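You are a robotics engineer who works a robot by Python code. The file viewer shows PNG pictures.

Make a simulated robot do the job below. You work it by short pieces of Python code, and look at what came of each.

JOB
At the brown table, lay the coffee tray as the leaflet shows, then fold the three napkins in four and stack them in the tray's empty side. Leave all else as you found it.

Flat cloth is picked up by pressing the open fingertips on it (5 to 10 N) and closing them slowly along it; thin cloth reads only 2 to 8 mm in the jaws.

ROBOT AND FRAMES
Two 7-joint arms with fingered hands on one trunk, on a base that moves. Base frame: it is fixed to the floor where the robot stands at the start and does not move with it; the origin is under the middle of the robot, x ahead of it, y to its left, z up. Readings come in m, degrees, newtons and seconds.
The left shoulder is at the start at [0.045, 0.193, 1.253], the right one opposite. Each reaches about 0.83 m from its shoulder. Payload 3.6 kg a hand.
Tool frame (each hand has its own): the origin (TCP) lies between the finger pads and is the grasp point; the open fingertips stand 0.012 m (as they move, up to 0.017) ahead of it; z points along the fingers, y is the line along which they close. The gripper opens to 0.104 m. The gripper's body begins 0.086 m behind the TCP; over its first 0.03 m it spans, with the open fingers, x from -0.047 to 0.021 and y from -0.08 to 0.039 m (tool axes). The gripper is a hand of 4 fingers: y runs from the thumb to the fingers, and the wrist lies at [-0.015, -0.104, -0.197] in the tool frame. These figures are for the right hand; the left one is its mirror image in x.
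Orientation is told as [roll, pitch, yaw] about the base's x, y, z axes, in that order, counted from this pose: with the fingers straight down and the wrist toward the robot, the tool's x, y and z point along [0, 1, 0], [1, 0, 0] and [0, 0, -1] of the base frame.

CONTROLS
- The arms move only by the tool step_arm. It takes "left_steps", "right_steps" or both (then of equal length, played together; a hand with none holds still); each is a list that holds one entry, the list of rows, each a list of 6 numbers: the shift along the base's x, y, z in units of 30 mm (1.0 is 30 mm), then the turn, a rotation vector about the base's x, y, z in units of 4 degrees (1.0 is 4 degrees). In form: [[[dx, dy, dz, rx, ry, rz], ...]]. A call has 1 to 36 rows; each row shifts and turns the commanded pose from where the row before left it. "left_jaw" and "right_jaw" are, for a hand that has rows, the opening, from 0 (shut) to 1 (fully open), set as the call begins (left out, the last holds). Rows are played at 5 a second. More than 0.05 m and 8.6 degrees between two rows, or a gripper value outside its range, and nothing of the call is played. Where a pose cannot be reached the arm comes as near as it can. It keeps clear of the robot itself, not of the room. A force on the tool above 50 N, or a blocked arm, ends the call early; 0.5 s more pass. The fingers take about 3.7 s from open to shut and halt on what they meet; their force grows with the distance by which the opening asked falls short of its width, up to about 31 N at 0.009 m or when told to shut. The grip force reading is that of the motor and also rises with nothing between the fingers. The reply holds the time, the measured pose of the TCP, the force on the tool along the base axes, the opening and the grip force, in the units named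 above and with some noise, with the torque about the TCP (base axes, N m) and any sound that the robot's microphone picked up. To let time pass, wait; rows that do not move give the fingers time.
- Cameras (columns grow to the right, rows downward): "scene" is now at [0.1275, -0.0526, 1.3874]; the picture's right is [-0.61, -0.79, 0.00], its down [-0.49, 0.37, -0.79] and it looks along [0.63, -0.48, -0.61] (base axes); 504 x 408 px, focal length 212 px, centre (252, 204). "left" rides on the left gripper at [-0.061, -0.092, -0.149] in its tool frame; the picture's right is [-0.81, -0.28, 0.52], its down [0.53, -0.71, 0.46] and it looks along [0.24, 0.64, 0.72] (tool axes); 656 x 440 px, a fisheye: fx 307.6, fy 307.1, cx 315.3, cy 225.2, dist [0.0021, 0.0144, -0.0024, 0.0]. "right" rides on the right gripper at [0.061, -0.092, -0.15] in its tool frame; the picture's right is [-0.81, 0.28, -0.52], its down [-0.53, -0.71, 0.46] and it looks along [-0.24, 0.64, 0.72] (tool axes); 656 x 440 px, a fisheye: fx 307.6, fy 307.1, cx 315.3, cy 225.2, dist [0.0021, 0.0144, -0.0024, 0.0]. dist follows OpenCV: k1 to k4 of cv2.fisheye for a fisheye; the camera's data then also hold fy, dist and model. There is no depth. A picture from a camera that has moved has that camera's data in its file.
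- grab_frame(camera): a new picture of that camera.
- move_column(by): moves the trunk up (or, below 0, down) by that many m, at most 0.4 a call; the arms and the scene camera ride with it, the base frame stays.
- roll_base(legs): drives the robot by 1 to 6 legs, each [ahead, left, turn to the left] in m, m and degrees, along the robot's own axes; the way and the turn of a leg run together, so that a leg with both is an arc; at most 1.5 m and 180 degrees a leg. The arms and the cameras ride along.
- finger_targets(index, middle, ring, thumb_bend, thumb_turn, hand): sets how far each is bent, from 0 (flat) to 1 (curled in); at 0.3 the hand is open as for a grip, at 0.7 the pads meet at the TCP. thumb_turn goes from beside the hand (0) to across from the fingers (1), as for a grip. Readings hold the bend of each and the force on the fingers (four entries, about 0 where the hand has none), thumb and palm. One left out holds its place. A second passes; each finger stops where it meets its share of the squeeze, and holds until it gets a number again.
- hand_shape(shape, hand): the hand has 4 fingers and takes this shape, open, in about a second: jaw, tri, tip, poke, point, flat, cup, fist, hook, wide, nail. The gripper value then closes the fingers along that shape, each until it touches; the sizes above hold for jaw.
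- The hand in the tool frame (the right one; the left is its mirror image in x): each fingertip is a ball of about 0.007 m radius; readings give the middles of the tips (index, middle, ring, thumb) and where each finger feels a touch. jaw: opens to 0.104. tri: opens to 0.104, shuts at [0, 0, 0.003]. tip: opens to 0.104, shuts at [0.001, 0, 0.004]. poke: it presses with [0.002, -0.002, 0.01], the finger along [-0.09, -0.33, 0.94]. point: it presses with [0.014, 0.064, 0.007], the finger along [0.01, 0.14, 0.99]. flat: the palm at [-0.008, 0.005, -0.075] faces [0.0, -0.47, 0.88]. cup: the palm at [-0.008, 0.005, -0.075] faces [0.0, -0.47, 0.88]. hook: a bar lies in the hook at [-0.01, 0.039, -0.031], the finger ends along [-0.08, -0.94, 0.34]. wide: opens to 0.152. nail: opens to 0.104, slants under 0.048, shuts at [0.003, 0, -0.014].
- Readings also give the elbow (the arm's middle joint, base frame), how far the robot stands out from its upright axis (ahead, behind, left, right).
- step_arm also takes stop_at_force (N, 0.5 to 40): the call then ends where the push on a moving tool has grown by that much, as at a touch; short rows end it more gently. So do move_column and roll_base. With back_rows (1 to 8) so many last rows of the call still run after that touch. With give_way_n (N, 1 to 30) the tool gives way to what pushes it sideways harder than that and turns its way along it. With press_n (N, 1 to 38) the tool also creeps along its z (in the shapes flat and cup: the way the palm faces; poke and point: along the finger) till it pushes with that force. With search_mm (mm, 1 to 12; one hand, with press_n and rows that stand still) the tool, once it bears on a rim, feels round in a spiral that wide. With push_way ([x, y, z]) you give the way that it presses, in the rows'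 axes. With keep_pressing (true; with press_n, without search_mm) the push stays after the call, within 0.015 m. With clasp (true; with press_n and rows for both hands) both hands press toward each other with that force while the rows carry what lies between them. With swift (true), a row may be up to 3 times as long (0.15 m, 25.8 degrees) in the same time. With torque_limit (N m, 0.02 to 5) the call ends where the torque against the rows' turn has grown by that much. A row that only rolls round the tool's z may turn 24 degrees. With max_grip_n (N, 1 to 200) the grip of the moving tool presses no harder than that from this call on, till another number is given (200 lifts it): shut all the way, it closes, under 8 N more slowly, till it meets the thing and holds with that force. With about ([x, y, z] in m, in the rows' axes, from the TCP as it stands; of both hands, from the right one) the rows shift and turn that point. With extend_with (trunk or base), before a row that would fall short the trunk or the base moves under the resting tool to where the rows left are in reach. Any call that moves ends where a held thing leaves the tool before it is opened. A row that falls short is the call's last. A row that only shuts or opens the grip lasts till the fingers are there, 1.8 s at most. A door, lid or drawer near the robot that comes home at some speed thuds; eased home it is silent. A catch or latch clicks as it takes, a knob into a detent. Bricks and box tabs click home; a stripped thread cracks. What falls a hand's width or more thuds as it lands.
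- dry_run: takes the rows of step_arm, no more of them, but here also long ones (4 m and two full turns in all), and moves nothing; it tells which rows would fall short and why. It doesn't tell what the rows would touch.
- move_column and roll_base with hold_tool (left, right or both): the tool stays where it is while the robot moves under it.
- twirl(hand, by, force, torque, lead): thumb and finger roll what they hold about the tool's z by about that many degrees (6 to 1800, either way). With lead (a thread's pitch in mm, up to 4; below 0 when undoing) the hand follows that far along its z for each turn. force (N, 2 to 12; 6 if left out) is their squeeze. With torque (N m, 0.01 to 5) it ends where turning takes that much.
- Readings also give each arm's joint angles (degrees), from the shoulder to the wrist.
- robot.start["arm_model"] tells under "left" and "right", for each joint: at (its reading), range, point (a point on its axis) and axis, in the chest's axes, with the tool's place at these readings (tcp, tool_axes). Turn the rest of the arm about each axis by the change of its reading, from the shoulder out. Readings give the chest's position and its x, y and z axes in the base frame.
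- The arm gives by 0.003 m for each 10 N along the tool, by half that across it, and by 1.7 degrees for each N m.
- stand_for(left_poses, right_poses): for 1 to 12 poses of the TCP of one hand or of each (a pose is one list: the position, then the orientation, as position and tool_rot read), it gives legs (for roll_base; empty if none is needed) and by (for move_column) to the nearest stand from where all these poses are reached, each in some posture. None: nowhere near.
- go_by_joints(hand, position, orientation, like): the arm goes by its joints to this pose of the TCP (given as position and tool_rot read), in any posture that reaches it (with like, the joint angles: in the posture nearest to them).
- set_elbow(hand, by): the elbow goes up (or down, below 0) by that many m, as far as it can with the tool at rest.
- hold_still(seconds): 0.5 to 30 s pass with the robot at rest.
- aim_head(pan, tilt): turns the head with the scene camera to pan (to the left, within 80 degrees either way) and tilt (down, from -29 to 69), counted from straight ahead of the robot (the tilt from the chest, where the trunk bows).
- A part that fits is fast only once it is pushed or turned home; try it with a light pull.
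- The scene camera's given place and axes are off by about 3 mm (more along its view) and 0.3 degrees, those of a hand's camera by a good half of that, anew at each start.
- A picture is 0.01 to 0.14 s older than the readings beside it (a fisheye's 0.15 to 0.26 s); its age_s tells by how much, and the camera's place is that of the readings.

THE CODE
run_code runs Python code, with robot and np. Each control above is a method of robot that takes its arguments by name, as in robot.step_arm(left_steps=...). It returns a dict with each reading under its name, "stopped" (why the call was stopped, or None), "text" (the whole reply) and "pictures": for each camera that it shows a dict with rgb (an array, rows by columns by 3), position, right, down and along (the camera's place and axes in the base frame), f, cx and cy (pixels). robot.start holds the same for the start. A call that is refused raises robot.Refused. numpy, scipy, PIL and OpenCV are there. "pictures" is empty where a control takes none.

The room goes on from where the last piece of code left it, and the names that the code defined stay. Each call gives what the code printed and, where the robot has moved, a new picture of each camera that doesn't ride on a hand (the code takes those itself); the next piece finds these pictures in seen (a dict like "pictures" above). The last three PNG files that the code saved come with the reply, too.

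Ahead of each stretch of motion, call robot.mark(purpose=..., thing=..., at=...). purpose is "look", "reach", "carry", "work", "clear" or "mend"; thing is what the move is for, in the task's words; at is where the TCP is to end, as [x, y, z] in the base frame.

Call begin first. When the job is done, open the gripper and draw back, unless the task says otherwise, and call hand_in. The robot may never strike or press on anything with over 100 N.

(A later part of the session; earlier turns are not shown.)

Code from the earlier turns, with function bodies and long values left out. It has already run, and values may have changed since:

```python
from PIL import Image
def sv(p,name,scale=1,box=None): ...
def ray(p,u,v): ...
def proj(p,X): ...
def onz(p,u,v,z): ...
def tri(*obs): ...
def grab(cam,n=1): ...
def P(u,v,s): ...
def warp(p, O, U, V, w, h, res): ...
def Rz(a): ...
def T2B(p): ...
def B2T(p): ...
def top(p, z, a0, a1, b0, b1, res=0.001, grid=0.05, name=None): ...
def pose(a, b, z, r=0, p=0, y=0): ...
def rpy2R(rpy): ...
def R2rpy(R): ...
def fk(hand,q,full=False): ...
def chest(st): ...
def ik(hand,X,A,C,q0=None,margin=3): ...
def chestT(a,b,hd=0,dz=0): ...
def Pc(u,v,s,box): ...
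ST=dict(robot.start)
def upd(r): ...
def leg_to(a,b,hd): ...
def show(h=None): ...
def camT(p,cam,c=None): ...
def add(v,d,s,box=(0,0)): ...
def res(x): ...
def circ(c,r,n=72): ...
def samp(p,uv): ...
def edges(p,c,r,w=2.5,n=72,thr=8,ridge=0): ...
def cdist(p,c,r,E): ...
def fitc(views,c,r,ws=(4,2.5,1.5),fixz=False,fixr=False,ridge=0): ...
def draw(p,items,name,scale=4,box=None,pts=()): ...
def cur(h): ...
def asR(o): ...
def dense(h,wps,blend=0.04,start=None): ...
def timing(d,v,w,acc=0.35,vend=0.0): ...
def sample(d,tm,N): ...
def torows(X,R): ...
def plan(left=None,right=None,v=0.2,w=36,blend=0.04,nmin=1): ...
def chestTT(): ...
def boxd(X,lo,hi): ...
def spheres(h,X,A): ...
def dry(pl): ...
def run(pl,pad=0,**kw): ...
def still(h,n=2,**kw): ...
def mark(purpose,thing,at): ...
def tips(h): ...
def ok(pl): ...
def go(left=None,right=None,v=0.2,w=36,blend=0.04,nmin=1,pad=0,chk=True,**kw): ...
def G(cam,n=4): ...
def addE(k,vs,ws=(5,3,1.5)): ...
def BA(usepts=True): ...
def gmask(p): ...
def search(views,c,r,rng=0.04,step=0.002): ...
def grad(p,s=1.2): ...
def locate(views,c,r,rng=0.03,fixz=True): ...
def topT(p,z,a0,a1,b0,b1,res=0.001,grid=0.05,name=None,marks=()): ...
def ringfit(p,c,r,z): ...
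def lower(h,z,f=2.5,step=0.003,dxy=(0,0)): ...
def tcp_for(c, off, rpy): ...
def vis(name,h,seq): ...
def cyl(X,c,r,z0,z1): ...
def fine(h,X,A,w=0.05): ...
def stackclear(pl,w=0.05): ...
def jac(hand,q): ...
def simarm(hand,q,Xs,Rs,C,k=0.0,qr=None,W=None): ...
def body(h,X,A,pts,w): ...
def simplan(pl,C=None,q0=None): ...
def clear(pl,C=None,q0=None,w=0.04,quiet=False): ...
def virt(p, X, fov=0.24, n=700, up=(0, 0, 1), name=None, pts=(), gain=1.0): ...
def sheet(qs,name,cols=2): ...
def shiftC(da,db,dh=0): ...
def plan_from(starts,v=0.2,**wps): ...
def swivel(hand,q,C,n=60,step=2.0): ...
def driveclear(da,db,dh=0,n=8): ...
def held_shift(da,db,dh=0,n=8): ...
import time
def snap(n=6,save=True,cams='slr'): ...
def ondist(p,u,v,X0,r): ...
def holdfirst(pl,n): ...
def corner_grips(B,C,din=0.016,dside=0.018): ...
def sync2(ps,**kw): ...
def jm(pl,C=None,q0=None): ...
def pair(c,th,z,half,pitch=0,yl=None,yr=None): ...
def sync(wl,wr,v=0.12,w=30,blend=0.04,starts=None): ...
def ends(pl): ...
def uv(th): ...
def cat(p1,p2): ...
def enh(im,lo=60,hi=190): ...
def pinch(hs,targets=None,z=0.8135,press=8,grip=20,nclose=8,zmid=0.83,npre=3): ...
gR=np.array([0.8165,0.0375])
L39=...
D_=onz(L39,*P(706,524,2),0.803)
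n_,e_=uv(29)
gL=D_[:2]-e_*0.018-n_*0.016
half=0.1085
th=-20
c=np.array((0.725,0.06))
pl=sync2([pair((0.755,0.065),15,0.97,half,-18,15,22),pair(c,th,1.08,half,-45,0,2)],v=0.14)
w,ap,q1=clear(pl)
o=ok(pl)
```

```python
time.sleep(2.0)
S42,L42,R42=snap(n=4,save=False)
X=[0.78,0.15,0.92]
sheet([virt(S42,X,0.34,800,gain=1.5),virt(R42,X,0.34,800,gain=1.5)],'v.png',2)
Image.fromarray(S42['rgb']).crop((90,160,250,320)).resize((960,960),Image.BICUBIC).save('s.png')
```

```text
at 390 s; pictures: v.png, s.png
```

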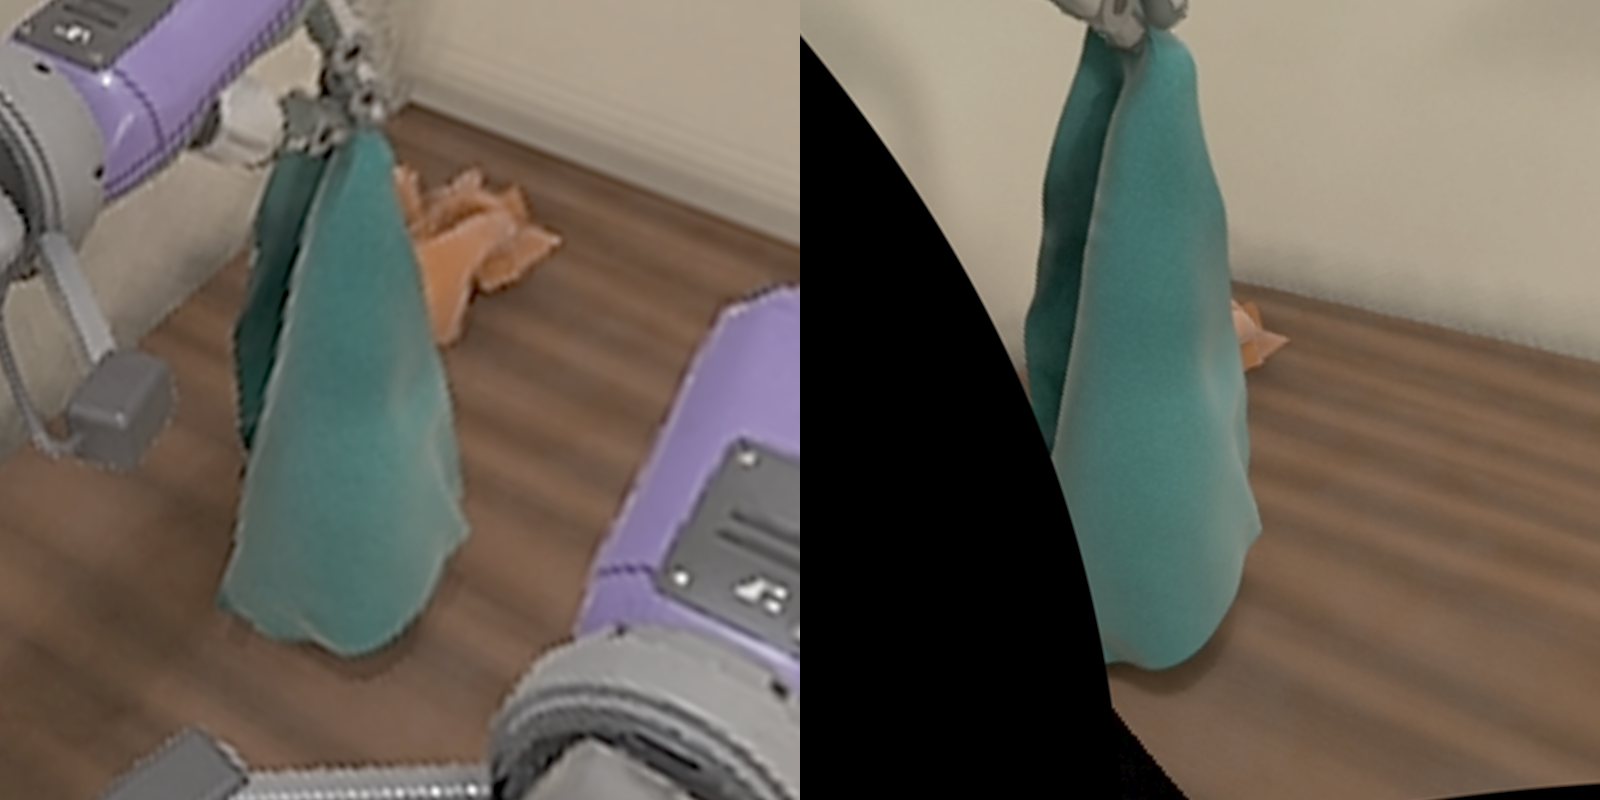

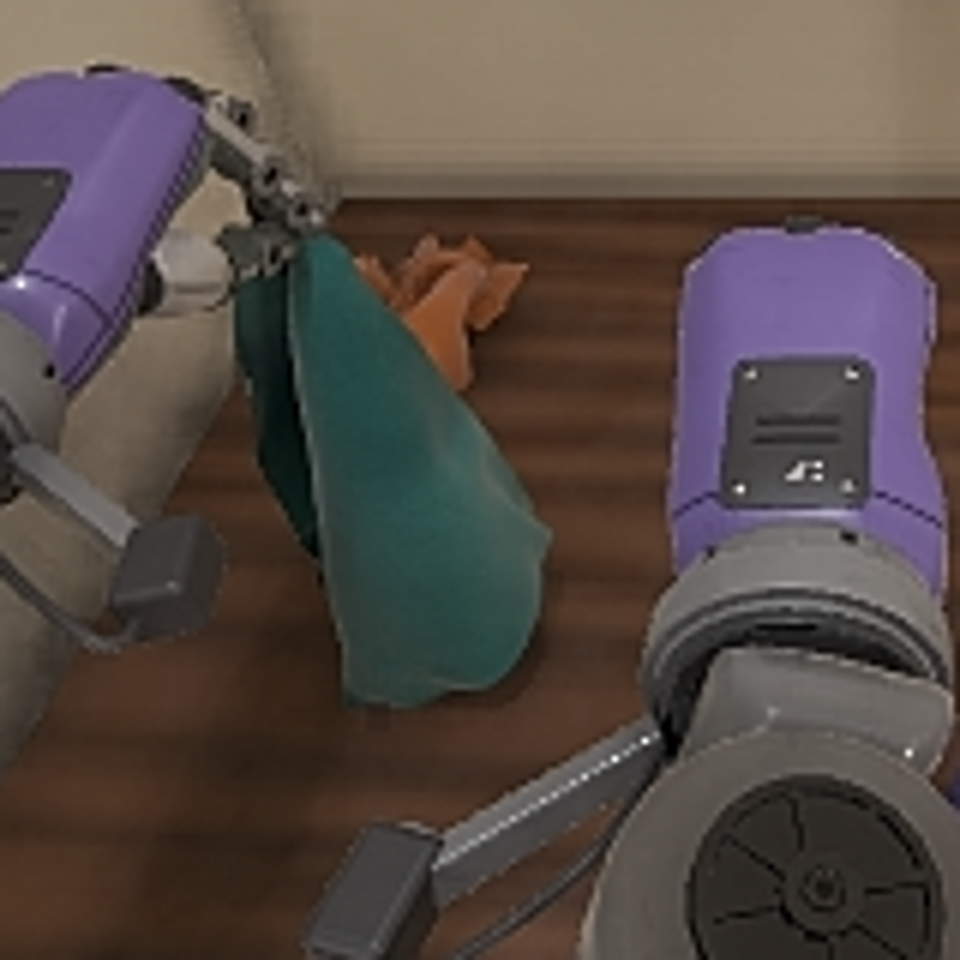

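```python
qa=virt(S42,X,0.34,800,gain=1.5); qb=virt(R42,X,0.34,800,gain=1.5)
print('wing',tri((qa,468,532),(qb,461,528))); print('front',tri((qa,345,656),(qb,355,668)))
print('kink',tri((qa,418,375),(qb,410,345)))
X2,_=tri((qa,468,532),(qb,461,528)); print(np.linalg.norm(X2-cur('left')[0]))
sheet([enh(virt(p,[0.78,0.11,0.87],0.18,700,gain=1.3)['show'],30,200) for p in (S42,R42,L42)],'v.png',3)
```

```text
wing (array([0.7778, 0.1153, 0.8608]), [0.0031, 0.0031])
front (array([0.7074, 0.132 , 0.8355]), [0.0015, 0.0015])
kink (array([0.7628, 0.1336, 0.9594]), [0.0031, 0.0031])
0.22447430535163987
at 390 s; pictures: none, as the robot has not moved
```

```python
sheet([enh(virt(p,[0.78,0.11,0.87],0.18,700,gain=1.3)['show'],30,200) for p in (S42,R42)],'z1.png',2)
import os; print(os.getcwd())
```

```text
/workdir/runs/start0
at 390 s; pictures: z1.png
```

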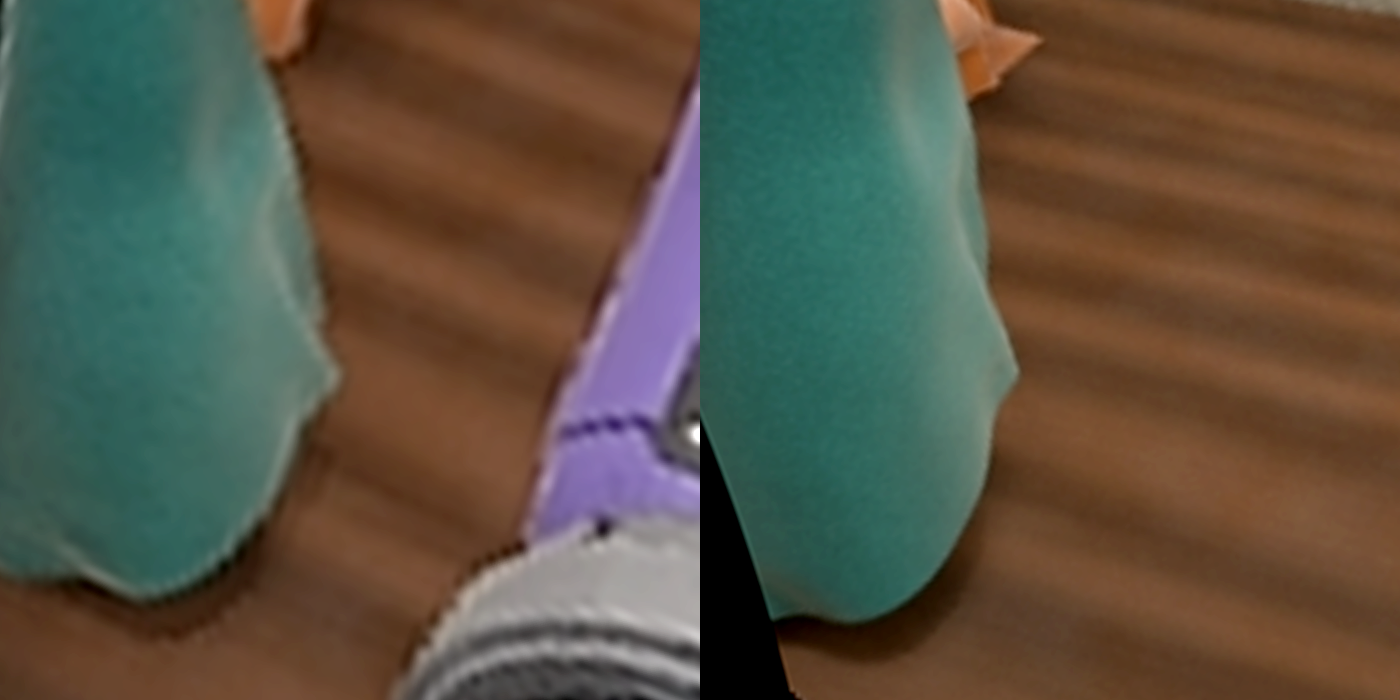

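```python
pl=sync([((0.845,0.175,1.14),(0,-45,0)),((0.83,0.17,1.10),(0,-40,0)),((0.69,0.125,0.965),(0,-15,-5)),((0.565,0.085,0.84),(0,8,-15))],
        [((0.74,-0.06,1.08),(0,-35,10)),((0.76,-0.065,1.07),(0,-30,10)),((0.79,-0.07,1.0),(0,-12,8)),((0.80,-0.06,0.93),(0,0,5))],v=0.14)
w,ap,q1=clear(pl); o=ok(pl); print(w,ap,o,jm(pl))
```

```text
left 21 rows; near: {'lwall': (0.011, 16, 'fore')} jmargin 6 (j4 row 16) end el [0.27 0.3  1.03] q [  5.  44. -20. 135.  21. -74.  28.]
right 21 rows; near: {} jmargin 6 (j6 row 0) end el [ 0.56 -0.33  1.08] q [ 72.  12. -65.  90.  21. -84.  59.]
0.011 0.05408273393724093 True {'left': 6.0, 'right': 6.0}
at 391 s; pictures: scene
```

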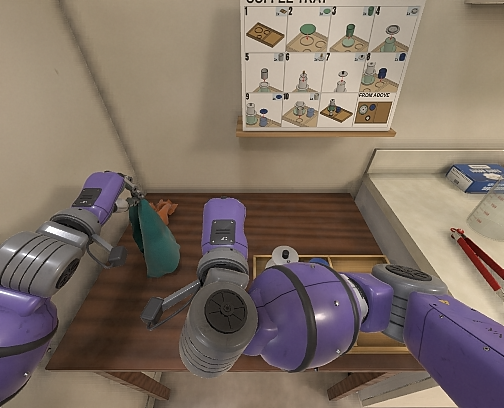

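```python
wr=[((0.74,-0.06,1.08),(0,-35,10)),((0.76,-0.065,1.07),(0,-30,10)),((0.79,-0.07,1.0),(0,-12,8)),((0.80,-0.06,0.93),(0,0,5))]
for pm,pe,ym,ye,db in ((-15,8,-5,-15,-0.02),(-30,-10,-5,-15,0),(-30,-10,-15,-25,0),(-15,5,10,10,0),(-30,-15,10,10,0),(-25,-5,0,0,-0.01)):
    pl=sync([((0.845,0.175+db,1.14),(0,-45,0)),((0.83,0.17+db,1.10),(0,-40,0)),((0.69,0.125+db,0.965),(0,pm,ym)),((0.565,0.085+db,0.84),(0,pe,ye))],wr,v=0.2)
    w,ap,q1=clear(pl,quiet=True); print(pm,pe,ym,ye,db,w,round(ap,3),jm(pl))
```

```text
-15 8 -5 -15 -0.02 0.027 0.044 {'left': 5.0, 'right': 6.0}
-30 -10 -5 -15 0 0.027 0.054 {'left': 5.0, 'right': 6.0}
-30 -10 -15 -25 0 -0.004 0.054 {'left': 8.0, 'right': 6.0}
-15 5 10 10 0 0.03 0.04 {'left': 4.0, 'right': 6.0}
-30 -15 10 10 0 0.03 0.05 {'left': 3.0, 'right': 6.0}
-25 -5 0 0 -0.01 0.035 0.052 {'left': 3.0, 'right': 6.0}
at 391 s; pictures: none, as the robot has not moved
```

```python
db=-0.008
pl=sync([((0.845,0.175+db,1.14),(0,-45,0)),((0.83,0.17+db,1.10),(0,-40,0)),((0.69,0.125+db,0.965),(0,-28,-4)),((0.565,0.085+db,0.838),(0,-8,-10))],wr,v=0.115,blend=0.03)
w,ap,q1=clear(pl); o=ok(pl); print(w,ap,o,jm(pl))
if w>0.02 and ap>0.02 and o:
    mark('mend','teal napkin',(0.565,0.085+db,0.838))
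    run(pl,pad=3,right_jaw=0.29); show()
    S43,L43,R43=snap(cams='s')
    sheet([enh(topT(p,0.804,0.52,0.92,-0.12,0.28,res=0.0007,grid=0.05),10,160) for p in (L43,S43,R43)],'z2.png',3)
```

```text
left 25 rows; near: {'lwall': (0.033, 10, 'fore')} jmargin 4 (j4 row 20) end el [0.19 0.27 1.02] q [-12.  36. -14. 137.   1. -55.  30.]
right 25 rows; near: {} jmargin 6 (j6 row 0) end el [ 0.56 -0.33  1.08] q [ 72.  12. -65.  90.  21. -84.  59.]
0.033 0.05408273393724093 True {'left': 4.0, 'right': 6.0}
['left_mean force: [0.37, -0.37, -0.25]', 'right_mean force: [0.16, -0.04, 0.23]', "left joints allow a turn about the tool's z of: [290.0, -30.0]", "right joints allow a turn about the tool's z of: [90.0, -110.0]"]
left T [0.5645 0.0779 0.8379] [ -0.3  -7.9 -10.2] w 0.0 gf 15.1 F [ 0.3 -0.3 -0.3] ff [0.0, 0.0, 0.0, 0.0, 0.0, 0.0] el [0.194 0.27  1.022] q [-12.6, 36.2, -13.1, 137.3, 1.6, -54.1, 29.8]
right T [ 0.8004 -0.0593  0.9297] [ 0.2 -0.2  5.2] w 0.0313 gf 0.1 F [0.3 0.  0.3] ff [0.1, 0.1, 0.0, 0.0, 0.0, 0.1] el [ 0.556 -0.331  1.074] q [70.9, 11.5, -63.5, 90.2, 20.1, -84.0, 57.3]
base [ 0.2584 -0.1005] 0.0 chest [ 0.2837 -0.1017  1.2614] t 396.8 stop None
at 397 s; pictures: scene, s.png, z2.png
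```

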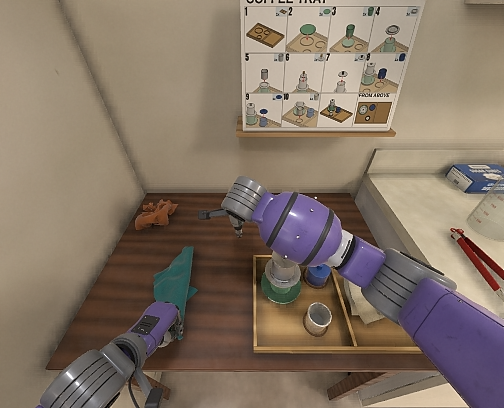

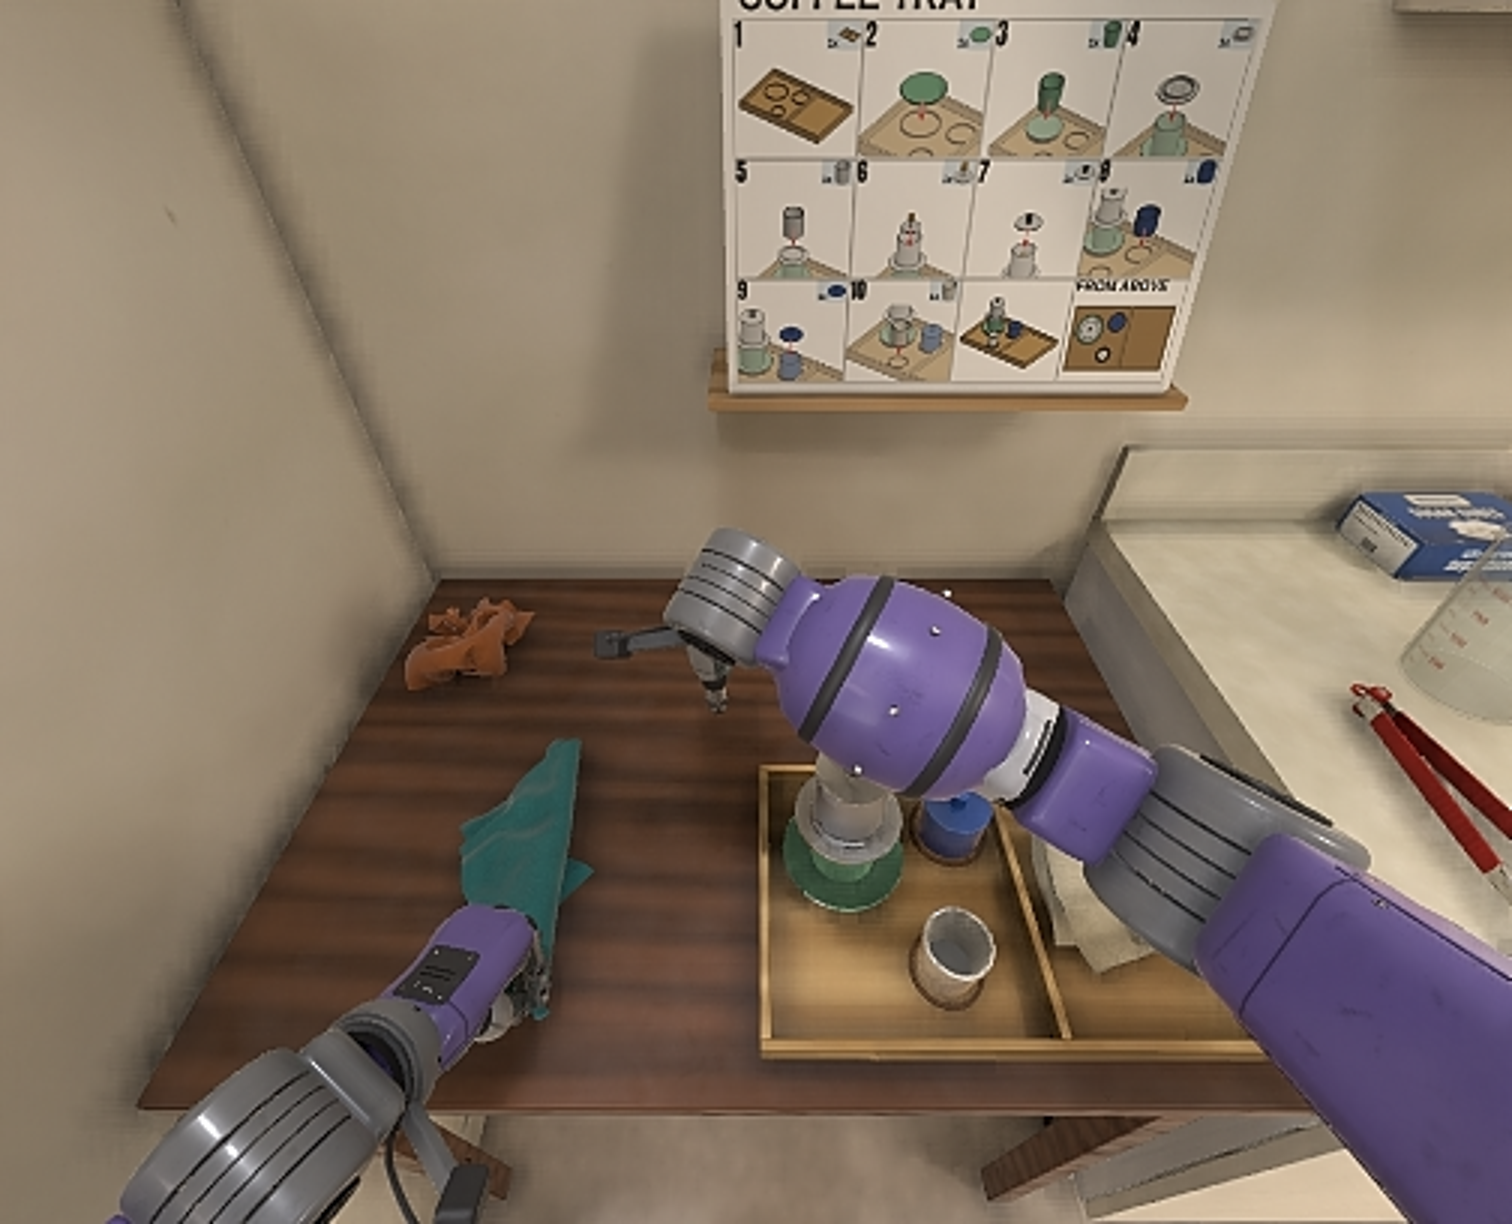

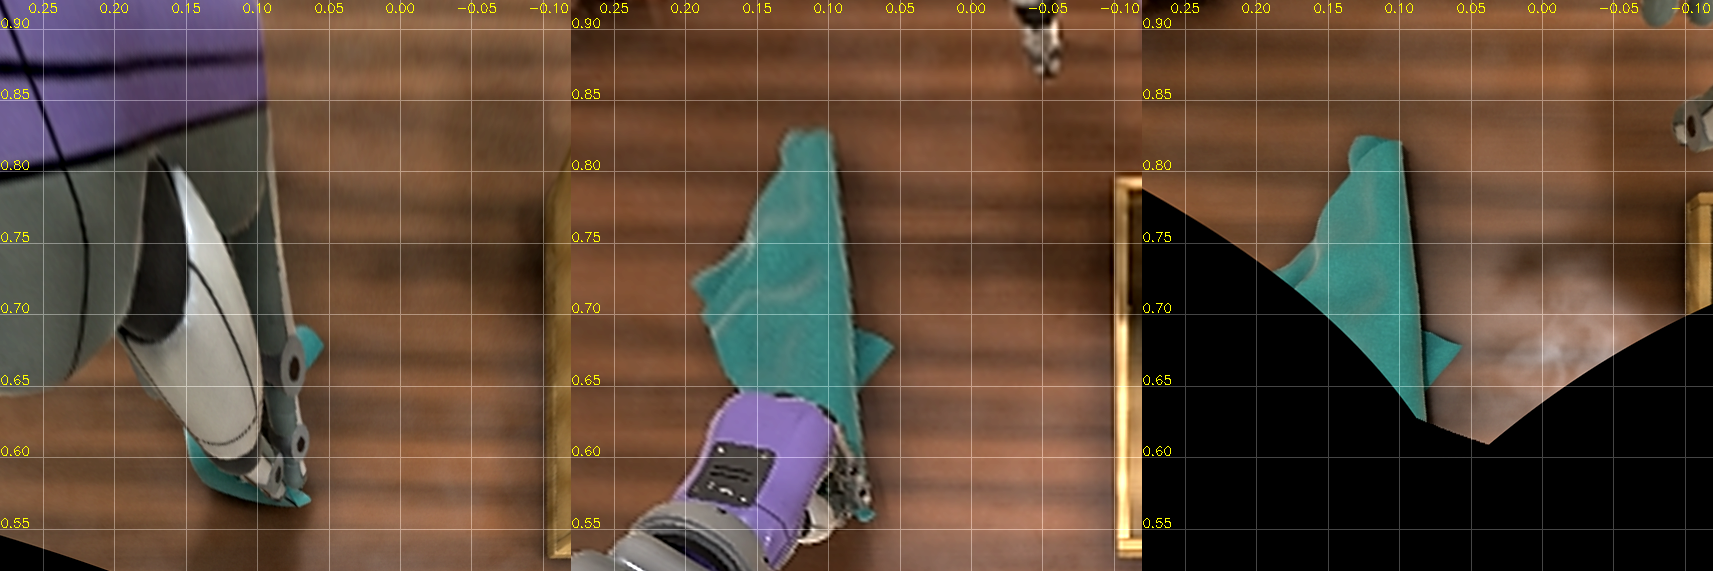

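```python
S43,L43,R43=snap(n=10,save=False)
sheet([enh(virt(p,[0.72,0.12,0.81],0.28,850,gain=1.2)['show'],20,170) for p in (S43,R43)],'z1.png',2)
Image.fromarray(L43['rgb']).resize((1312,880),Image.BICUBIC).save('l.png')
```

```text
at 397 s; pictures: z1.png, l.png
```

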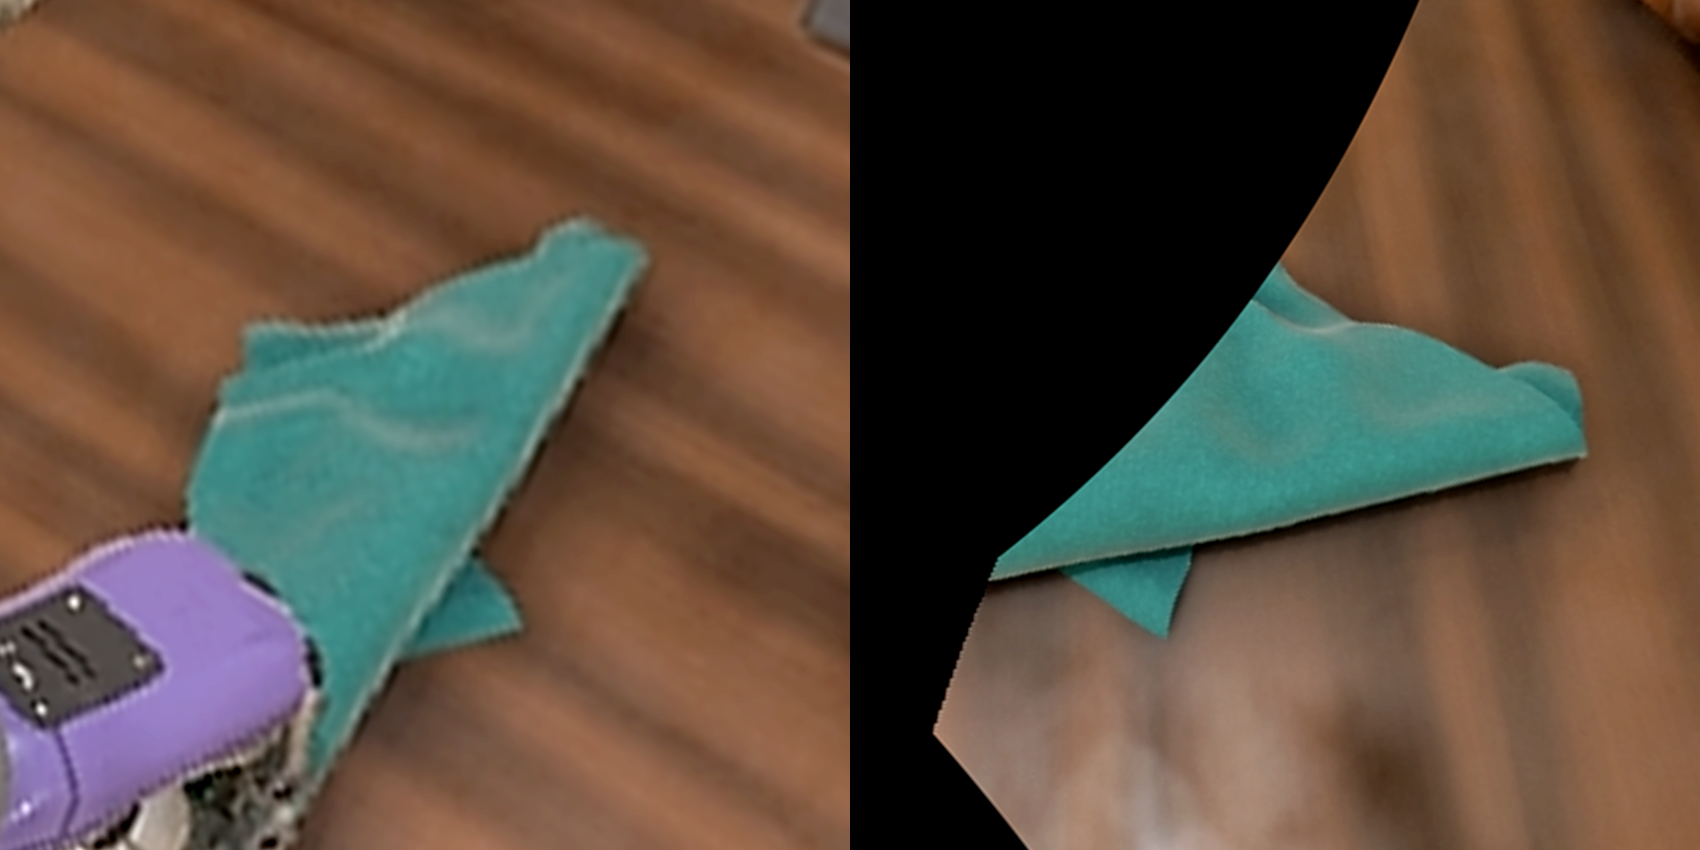

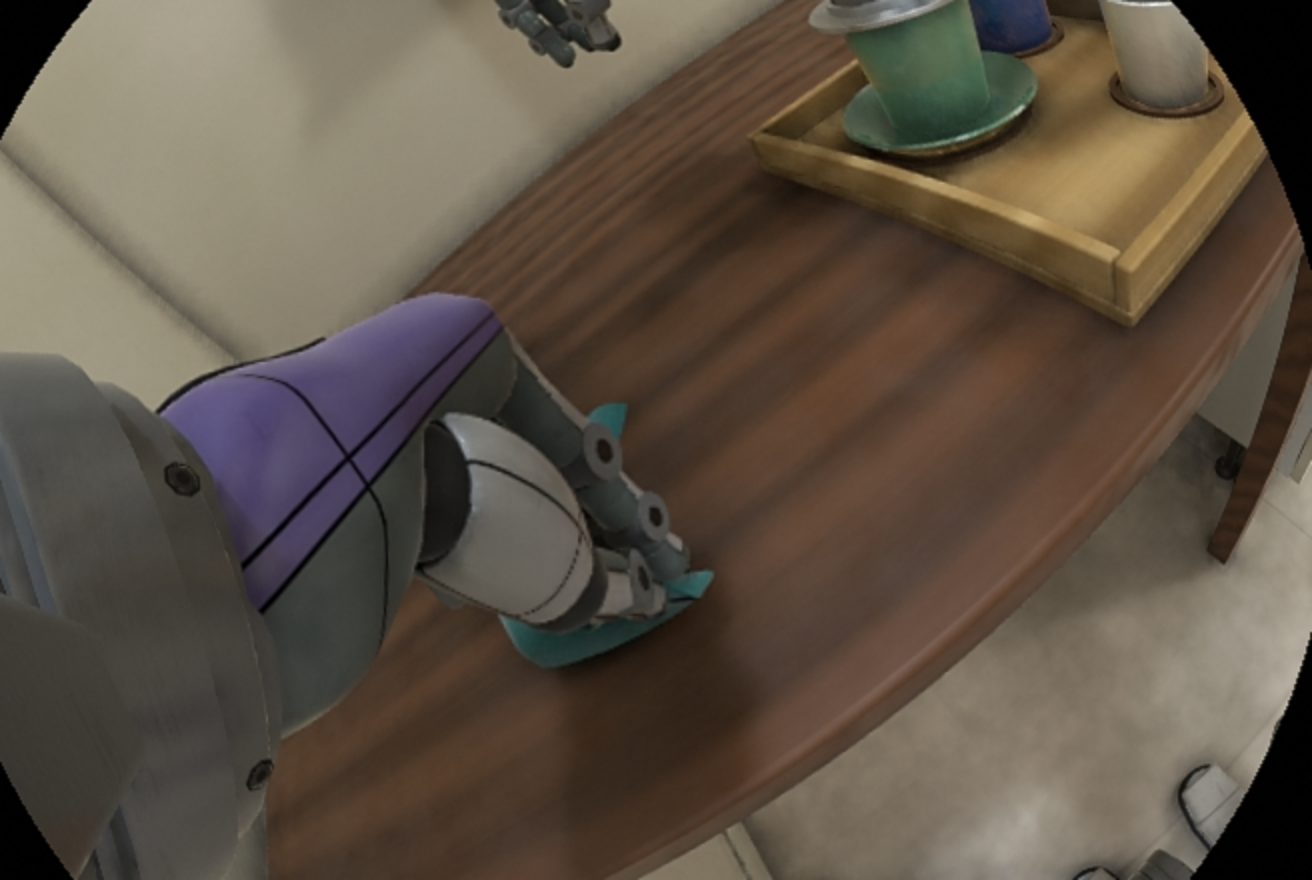

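```python
pl=sync([((0.585,0.15,0.885),(0,-5,-10))],[((0.70,0.0,0.875),(0,0,-10))],v=0.10)
w,ap,q1=clear(pl); o=ok(pl); print(w,ap,o,jm(pl))
if w>0.02 and ap>0.015 and o:
    mark('mend','teal napkin',(0.68,0.065,0.812))
    run(pl,pad=3); show()
    S44,L44,R44=snap(cams='lr')
    sheet([enh(topT(p,0.804,0.52,0.86,-0.04,0.28,res=0.0006,grid=0.05),10,160) for p in (L44,S44,R44)],'z2.png',3)
```

```text
left 8 rows; near: {'lwall': (-0.017, 8, 'fore')} jmargin 5 (j4 row 6) end el [0.22 0.34 1.08] q [-15.  52.   2. 139.  22. -56.  31.]
right 8 rows; near: {} jmargin 16 (j6 row 8) end el [ 0.52 -0.27  1.03] q [ 60.   1. -72.  93.   3. -99.  80.]
arms apart 0.04 (8, 'hand', 'hand')
-0.017 0.040275135385201805 True {'left': 5.0, 'right': 16.0}
at 397 s; pictures: scene
```

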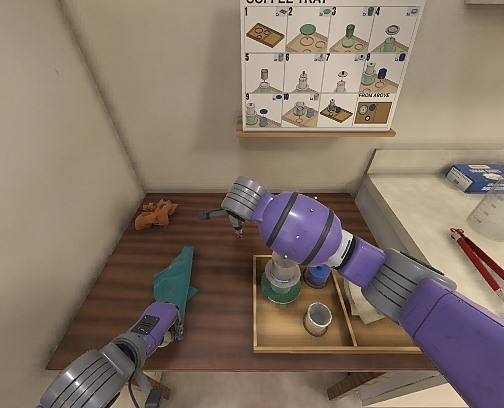

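```python
sw=swivel('left',ST['left_joint angles'],chestTT(),n=30)
for k,qq,el in sw:
    if k%4==0 and abs(k)<=24:
        w,ap,_=clear(pl,q0={'left':qq},quiet=True); print(k,el.round(3),qq.round(),w,jm(pl,q0={'left':qq}))
```

```text
-24 [0.153 0.142 0.984] [-16.   9.   2. 137.  13. -58.  -5.] 0.072 {'left': 5.0, 'right': 16.0}
-20 [0.155 0.166 0.989] [-16.  14.  -1. 137.  11. -57.   1.] 0.072 {'left': 5.0, 'right': 16.0}
-16 [0.16  0.189 0.994] [-15.  19.  -3. 137.   9. -56.   7.] 0.064 {'left': 5.0, 'right': 16.0}
-12 [0.166 0.211 1.   ] [-15.  23.  -5. 137.   7. -55.  12.] 0.041 {'left': 5.0, 'right': 16.0}
-8 [0.174 0.232 1.006] [-14.  28.  -8. 137.   6. -55.  18.] 0.02 {'left': 5.0, 'right': 16.0}
-4 [0.183 0.251 1.014] [-14.  32. -10. 137.   4. -54.  24.] 0.0 {'left': 5.0, 'right': 16.0}
4 [0.205 0.287 1.031] [-11.  40. -16. 137.  -0. -54.  35.] -0.033 {'left': 5.0, 'right': 16.0}
8 [0.218 0.302 1.04 ] [ -9.  44. -19. 137.  -2. -54.  41.] -0.047 {'left': 5.0, 'right': 16.0}
12 [0.231 0.316 1.049] [ -7.  48. -23. 137.  -4. -54.  46.] -0.058 {'left': 5.0, 'right': 16.0}
16 [0.245 0.328 1.058] [ -5.  52. -27. 137.  -6. -55.  52.] -0.058 {'left': 5.0, 'right': 16.0}
20 [0.259 0.338 1.067] [ -2.  55. -31. 137.  -7. -55.  56.] -0.058 {'left': 5.0, 'right': 16.0}
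24 [0.272 0.346 1.076] [  2.  58. -36. 137.  -9. -56.  61.] -0.058 {'left': 5.0, 'right': 16.0}
at 397 s; pictures: none, as the robot has not moved
```

```python
mark('mend','teal napkin',(0.68,0.065,0.812))
upd(robot.set_elbow(hand='left',by=-0.025)); show('left')
pl=sync([((0.585,0.15,0.885),(0,-5,-10))],[((0.70,0.0,0.875),(0,0,-10))],v=0.10)
w,ap,q1=clear(pl); o=ok(pl); print(w,ap,o,jm(pl))
if w>0.02 and ap>0.015 and o:
    run(pl,pad=3); show()
    S44,L44,R44=snap(cams='lr')
    sheet([enh(topT(p,0.804,0.52,0.86,-0.04,0.28,res=0.0006,grid=0.05),10,160) for p in (L44,S44,R44)],'z2.png',3)
```

```text
left T [0.5648 0.077  0.8381] [ -0.4  -7.9 -10.2] w 0.0 gf 15.0 F [ 0.6 -0.1 -0.4] ff [0.0, 0.0, 0.0, 0.0, 0.0, 0.0] el [0.165 0.208 0.998] q [-15.0, 22.5, -5.1, 137.4, 7.7, -55.4, 11.8]
base [ 0.2584 -0.1005] 0.0 chest [ 0.2839 -0.1021  1.2609] t 397.7 stop None
left 8 rows; near: {} jmargin 4 (j4 row 6) end el [0.2  0.28 1.03] q [-12.  36.   9. 139.  27. -63.  13.]
right 8 rows; near: {} jmargin 15 (j6 row 8) end el [ 0.52 -0.27  1.03] q [  60.    1.  -72.   93.    3. -100.   80.]
arms apart 0.04 (8, 'hand', 'hand')
0.044 0.04027513538520183 True {'left': 4.0, 'right': 15.0}
['left_mean force: [0.07, -0.17, -0.09]', 'right_mean force: [0.21, -0.24, 0.16]', "left joints allow a turn about the tool's z of: [190.0, -60.0]", "right joints allow a turn about the tool's z of: [40.0, -170.0]"]
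left T [0.5846 0.15   0.8851] [ 0.1 -5.1 -9.9] w 0.0 gf 15.1 F [ 0.3 -0.1  0. ] ff [0.1, 0.1, 0.1, 0.1, 0.1, 0.0] el [0.196 0.276 1.025] q [-12.5, 35.5, 8.8, 139.6, 26.9, -62.9, 13.1]
right T [0.6994 0.0005 0.8751] [  0.1   0.1 -10. ] w 0.0313 gf 0.0 F [ 0.3 -0.1  0.3] ff [0.1, 0.0, 0.0, 0.1, 0.1, 0.0] el [ 0.515 -0.271  1.025] q [60.2, 0.8, -71.9, 93.3, 2.9, -99.6, 80.0]
base [ 0.2584 -0.1005] 0.0 chest [ 0.2839 -0.1017  1.2609] t 400.0 stop None
at 400 s; pictures: scene, l.png, r.png, z2.png
```

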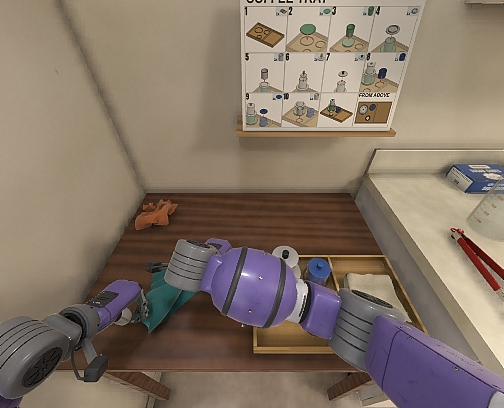

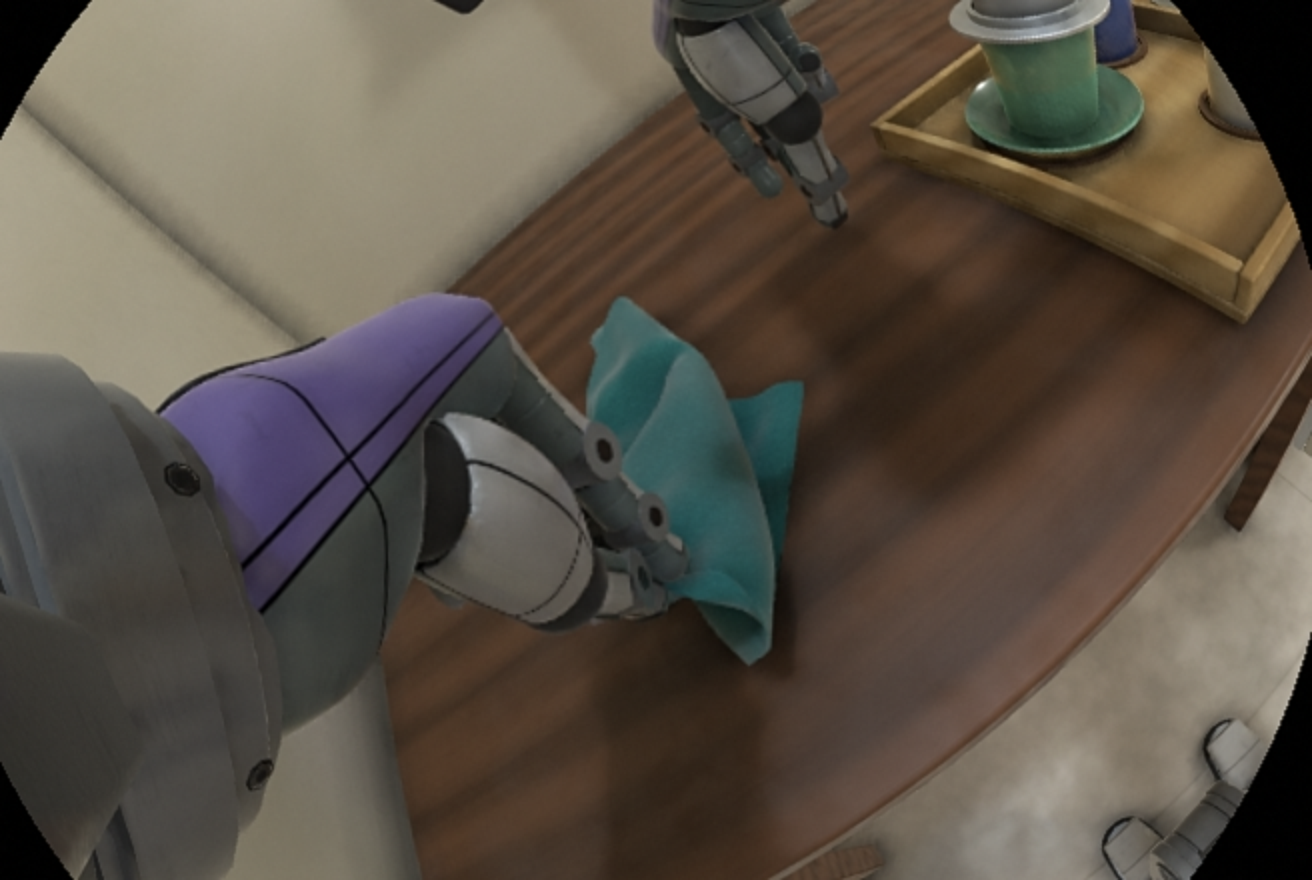

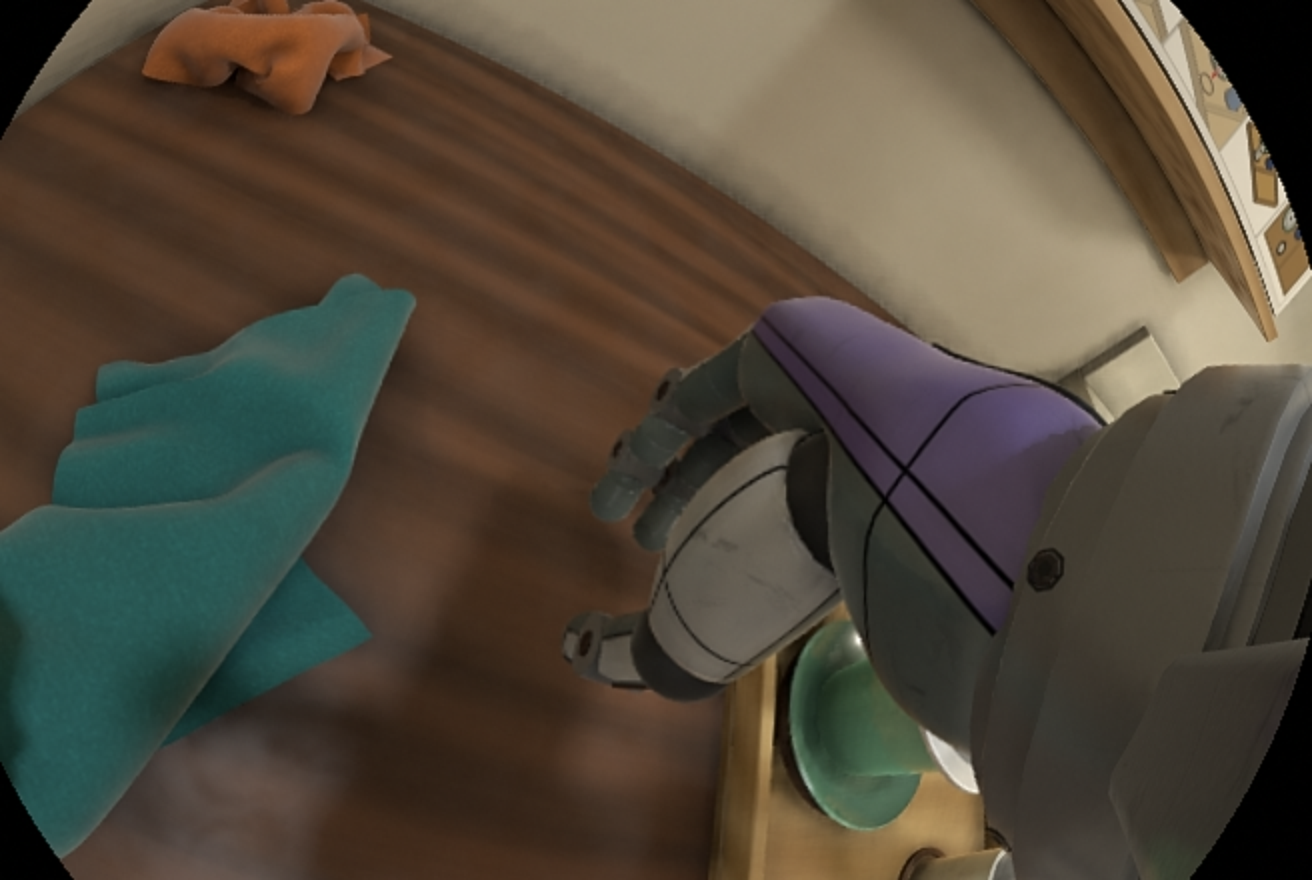

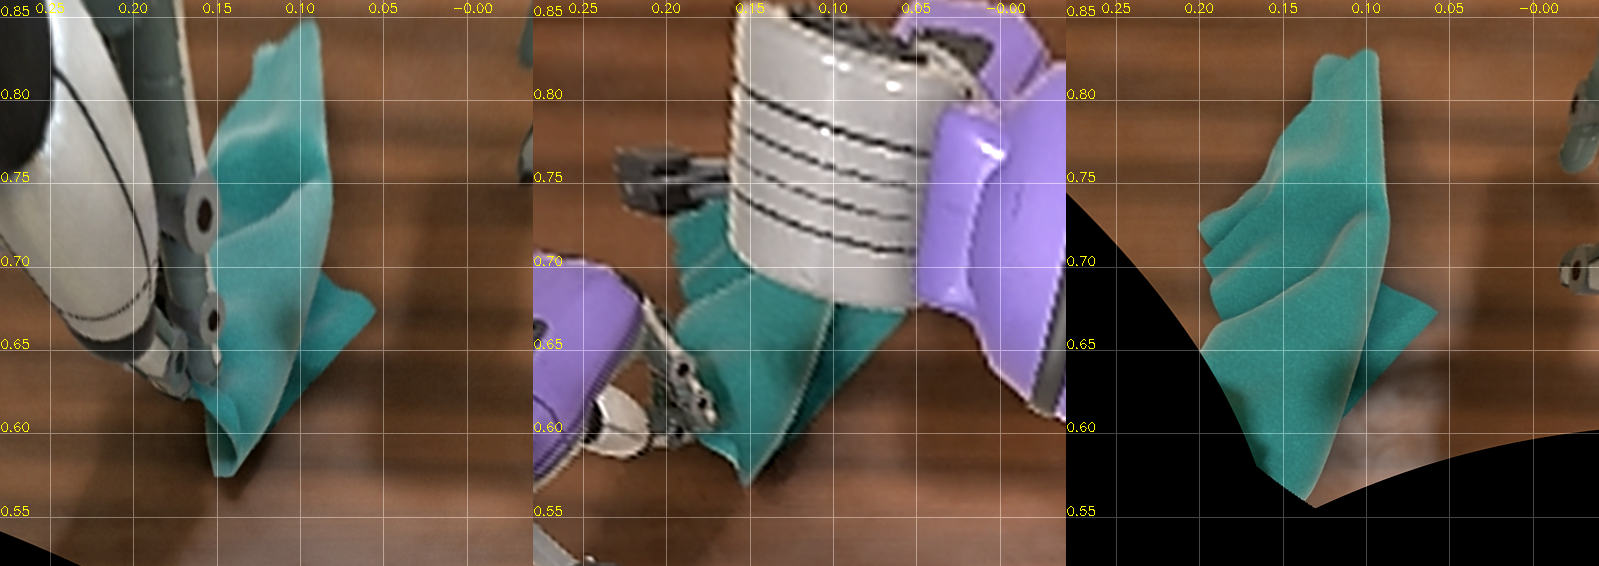

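```python
pl=sync([((0.532,0.205,0.85),(0,0,5))],[((0.69,0.04,0.86),(0,0,-5))],v=0.09)
w,ap,q1=clear(pl); o=ok(pl); print(w,ap,o,jm(pl))
if w>0.02 and ap>0.015 and o:
    run(pl,pad=3); show()
    S45,L45,R45=snap(cams='lr')
    sheet([enh(topT(p,0.804,0.52,0.86,-0.04,0.28,res=0.0006,grid=0.02),10,160) for p in (L45,R45)],'z2.png',2)
```

```text
left 7 rows; near: {} jmargin 4 (j4 row 1) end el [0.14 0.25 1.04] q [-24.  29.  17. 138.  22. -61.  18.]
right 7 rows; near: {} jmargin 15 (j6 row 0) end el [ 0.51 -0.24  1.03] q [ 60.  -4. -75.  87.   2. -95.  79.]
arms apart 0.04 (0, 'hand', 'hand')
0.044 0.040256807546524526 True {'left': 4.0, 'right': 15.0}
['left_mean force: [0.51, -0.22, -0.14]', 'right_mean force: [0.03, -0.07, 0.03]', "left joints allow a turn about the tool's z of: [200.0, -50.0]", "right joints allow a turn about the tool's z of: [50.0, -150.0]"]
left T [0.5324 0.2056 0.8496] [0.3 0.1 4.8] w 0.0 gf 15.2 F [0.5 0.2 0. ] ff [0.1, 0.0, 0.0, 0.1, 0.1, 0.0] el [0.14  0.249 1.038] q [-23.8, 28.7, 17.3, 138.1, 22.1, -61.2, 17.5]
right T [0.6901 0.04   0.8596] [-0.4 -0.1 -5.1] w 0.0313 gf 0.0 F [ 0.3 -0.1  0.2] ff [0.0, 0.1, 0.0, 0.1, 0.0, 0.1] el [ 0.531 -0.249  1.045] q [65.6, -3.2, -80.9, 86.6, 8.5, -94.6, 84.8]
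base [ 0.2584 -0.1005] 0.0 chest [ 0.2839 -0.1017  1.261 ] t 402.1 stop None
at 402 s; pictures: scene, l.png, r.png, z2.png
```

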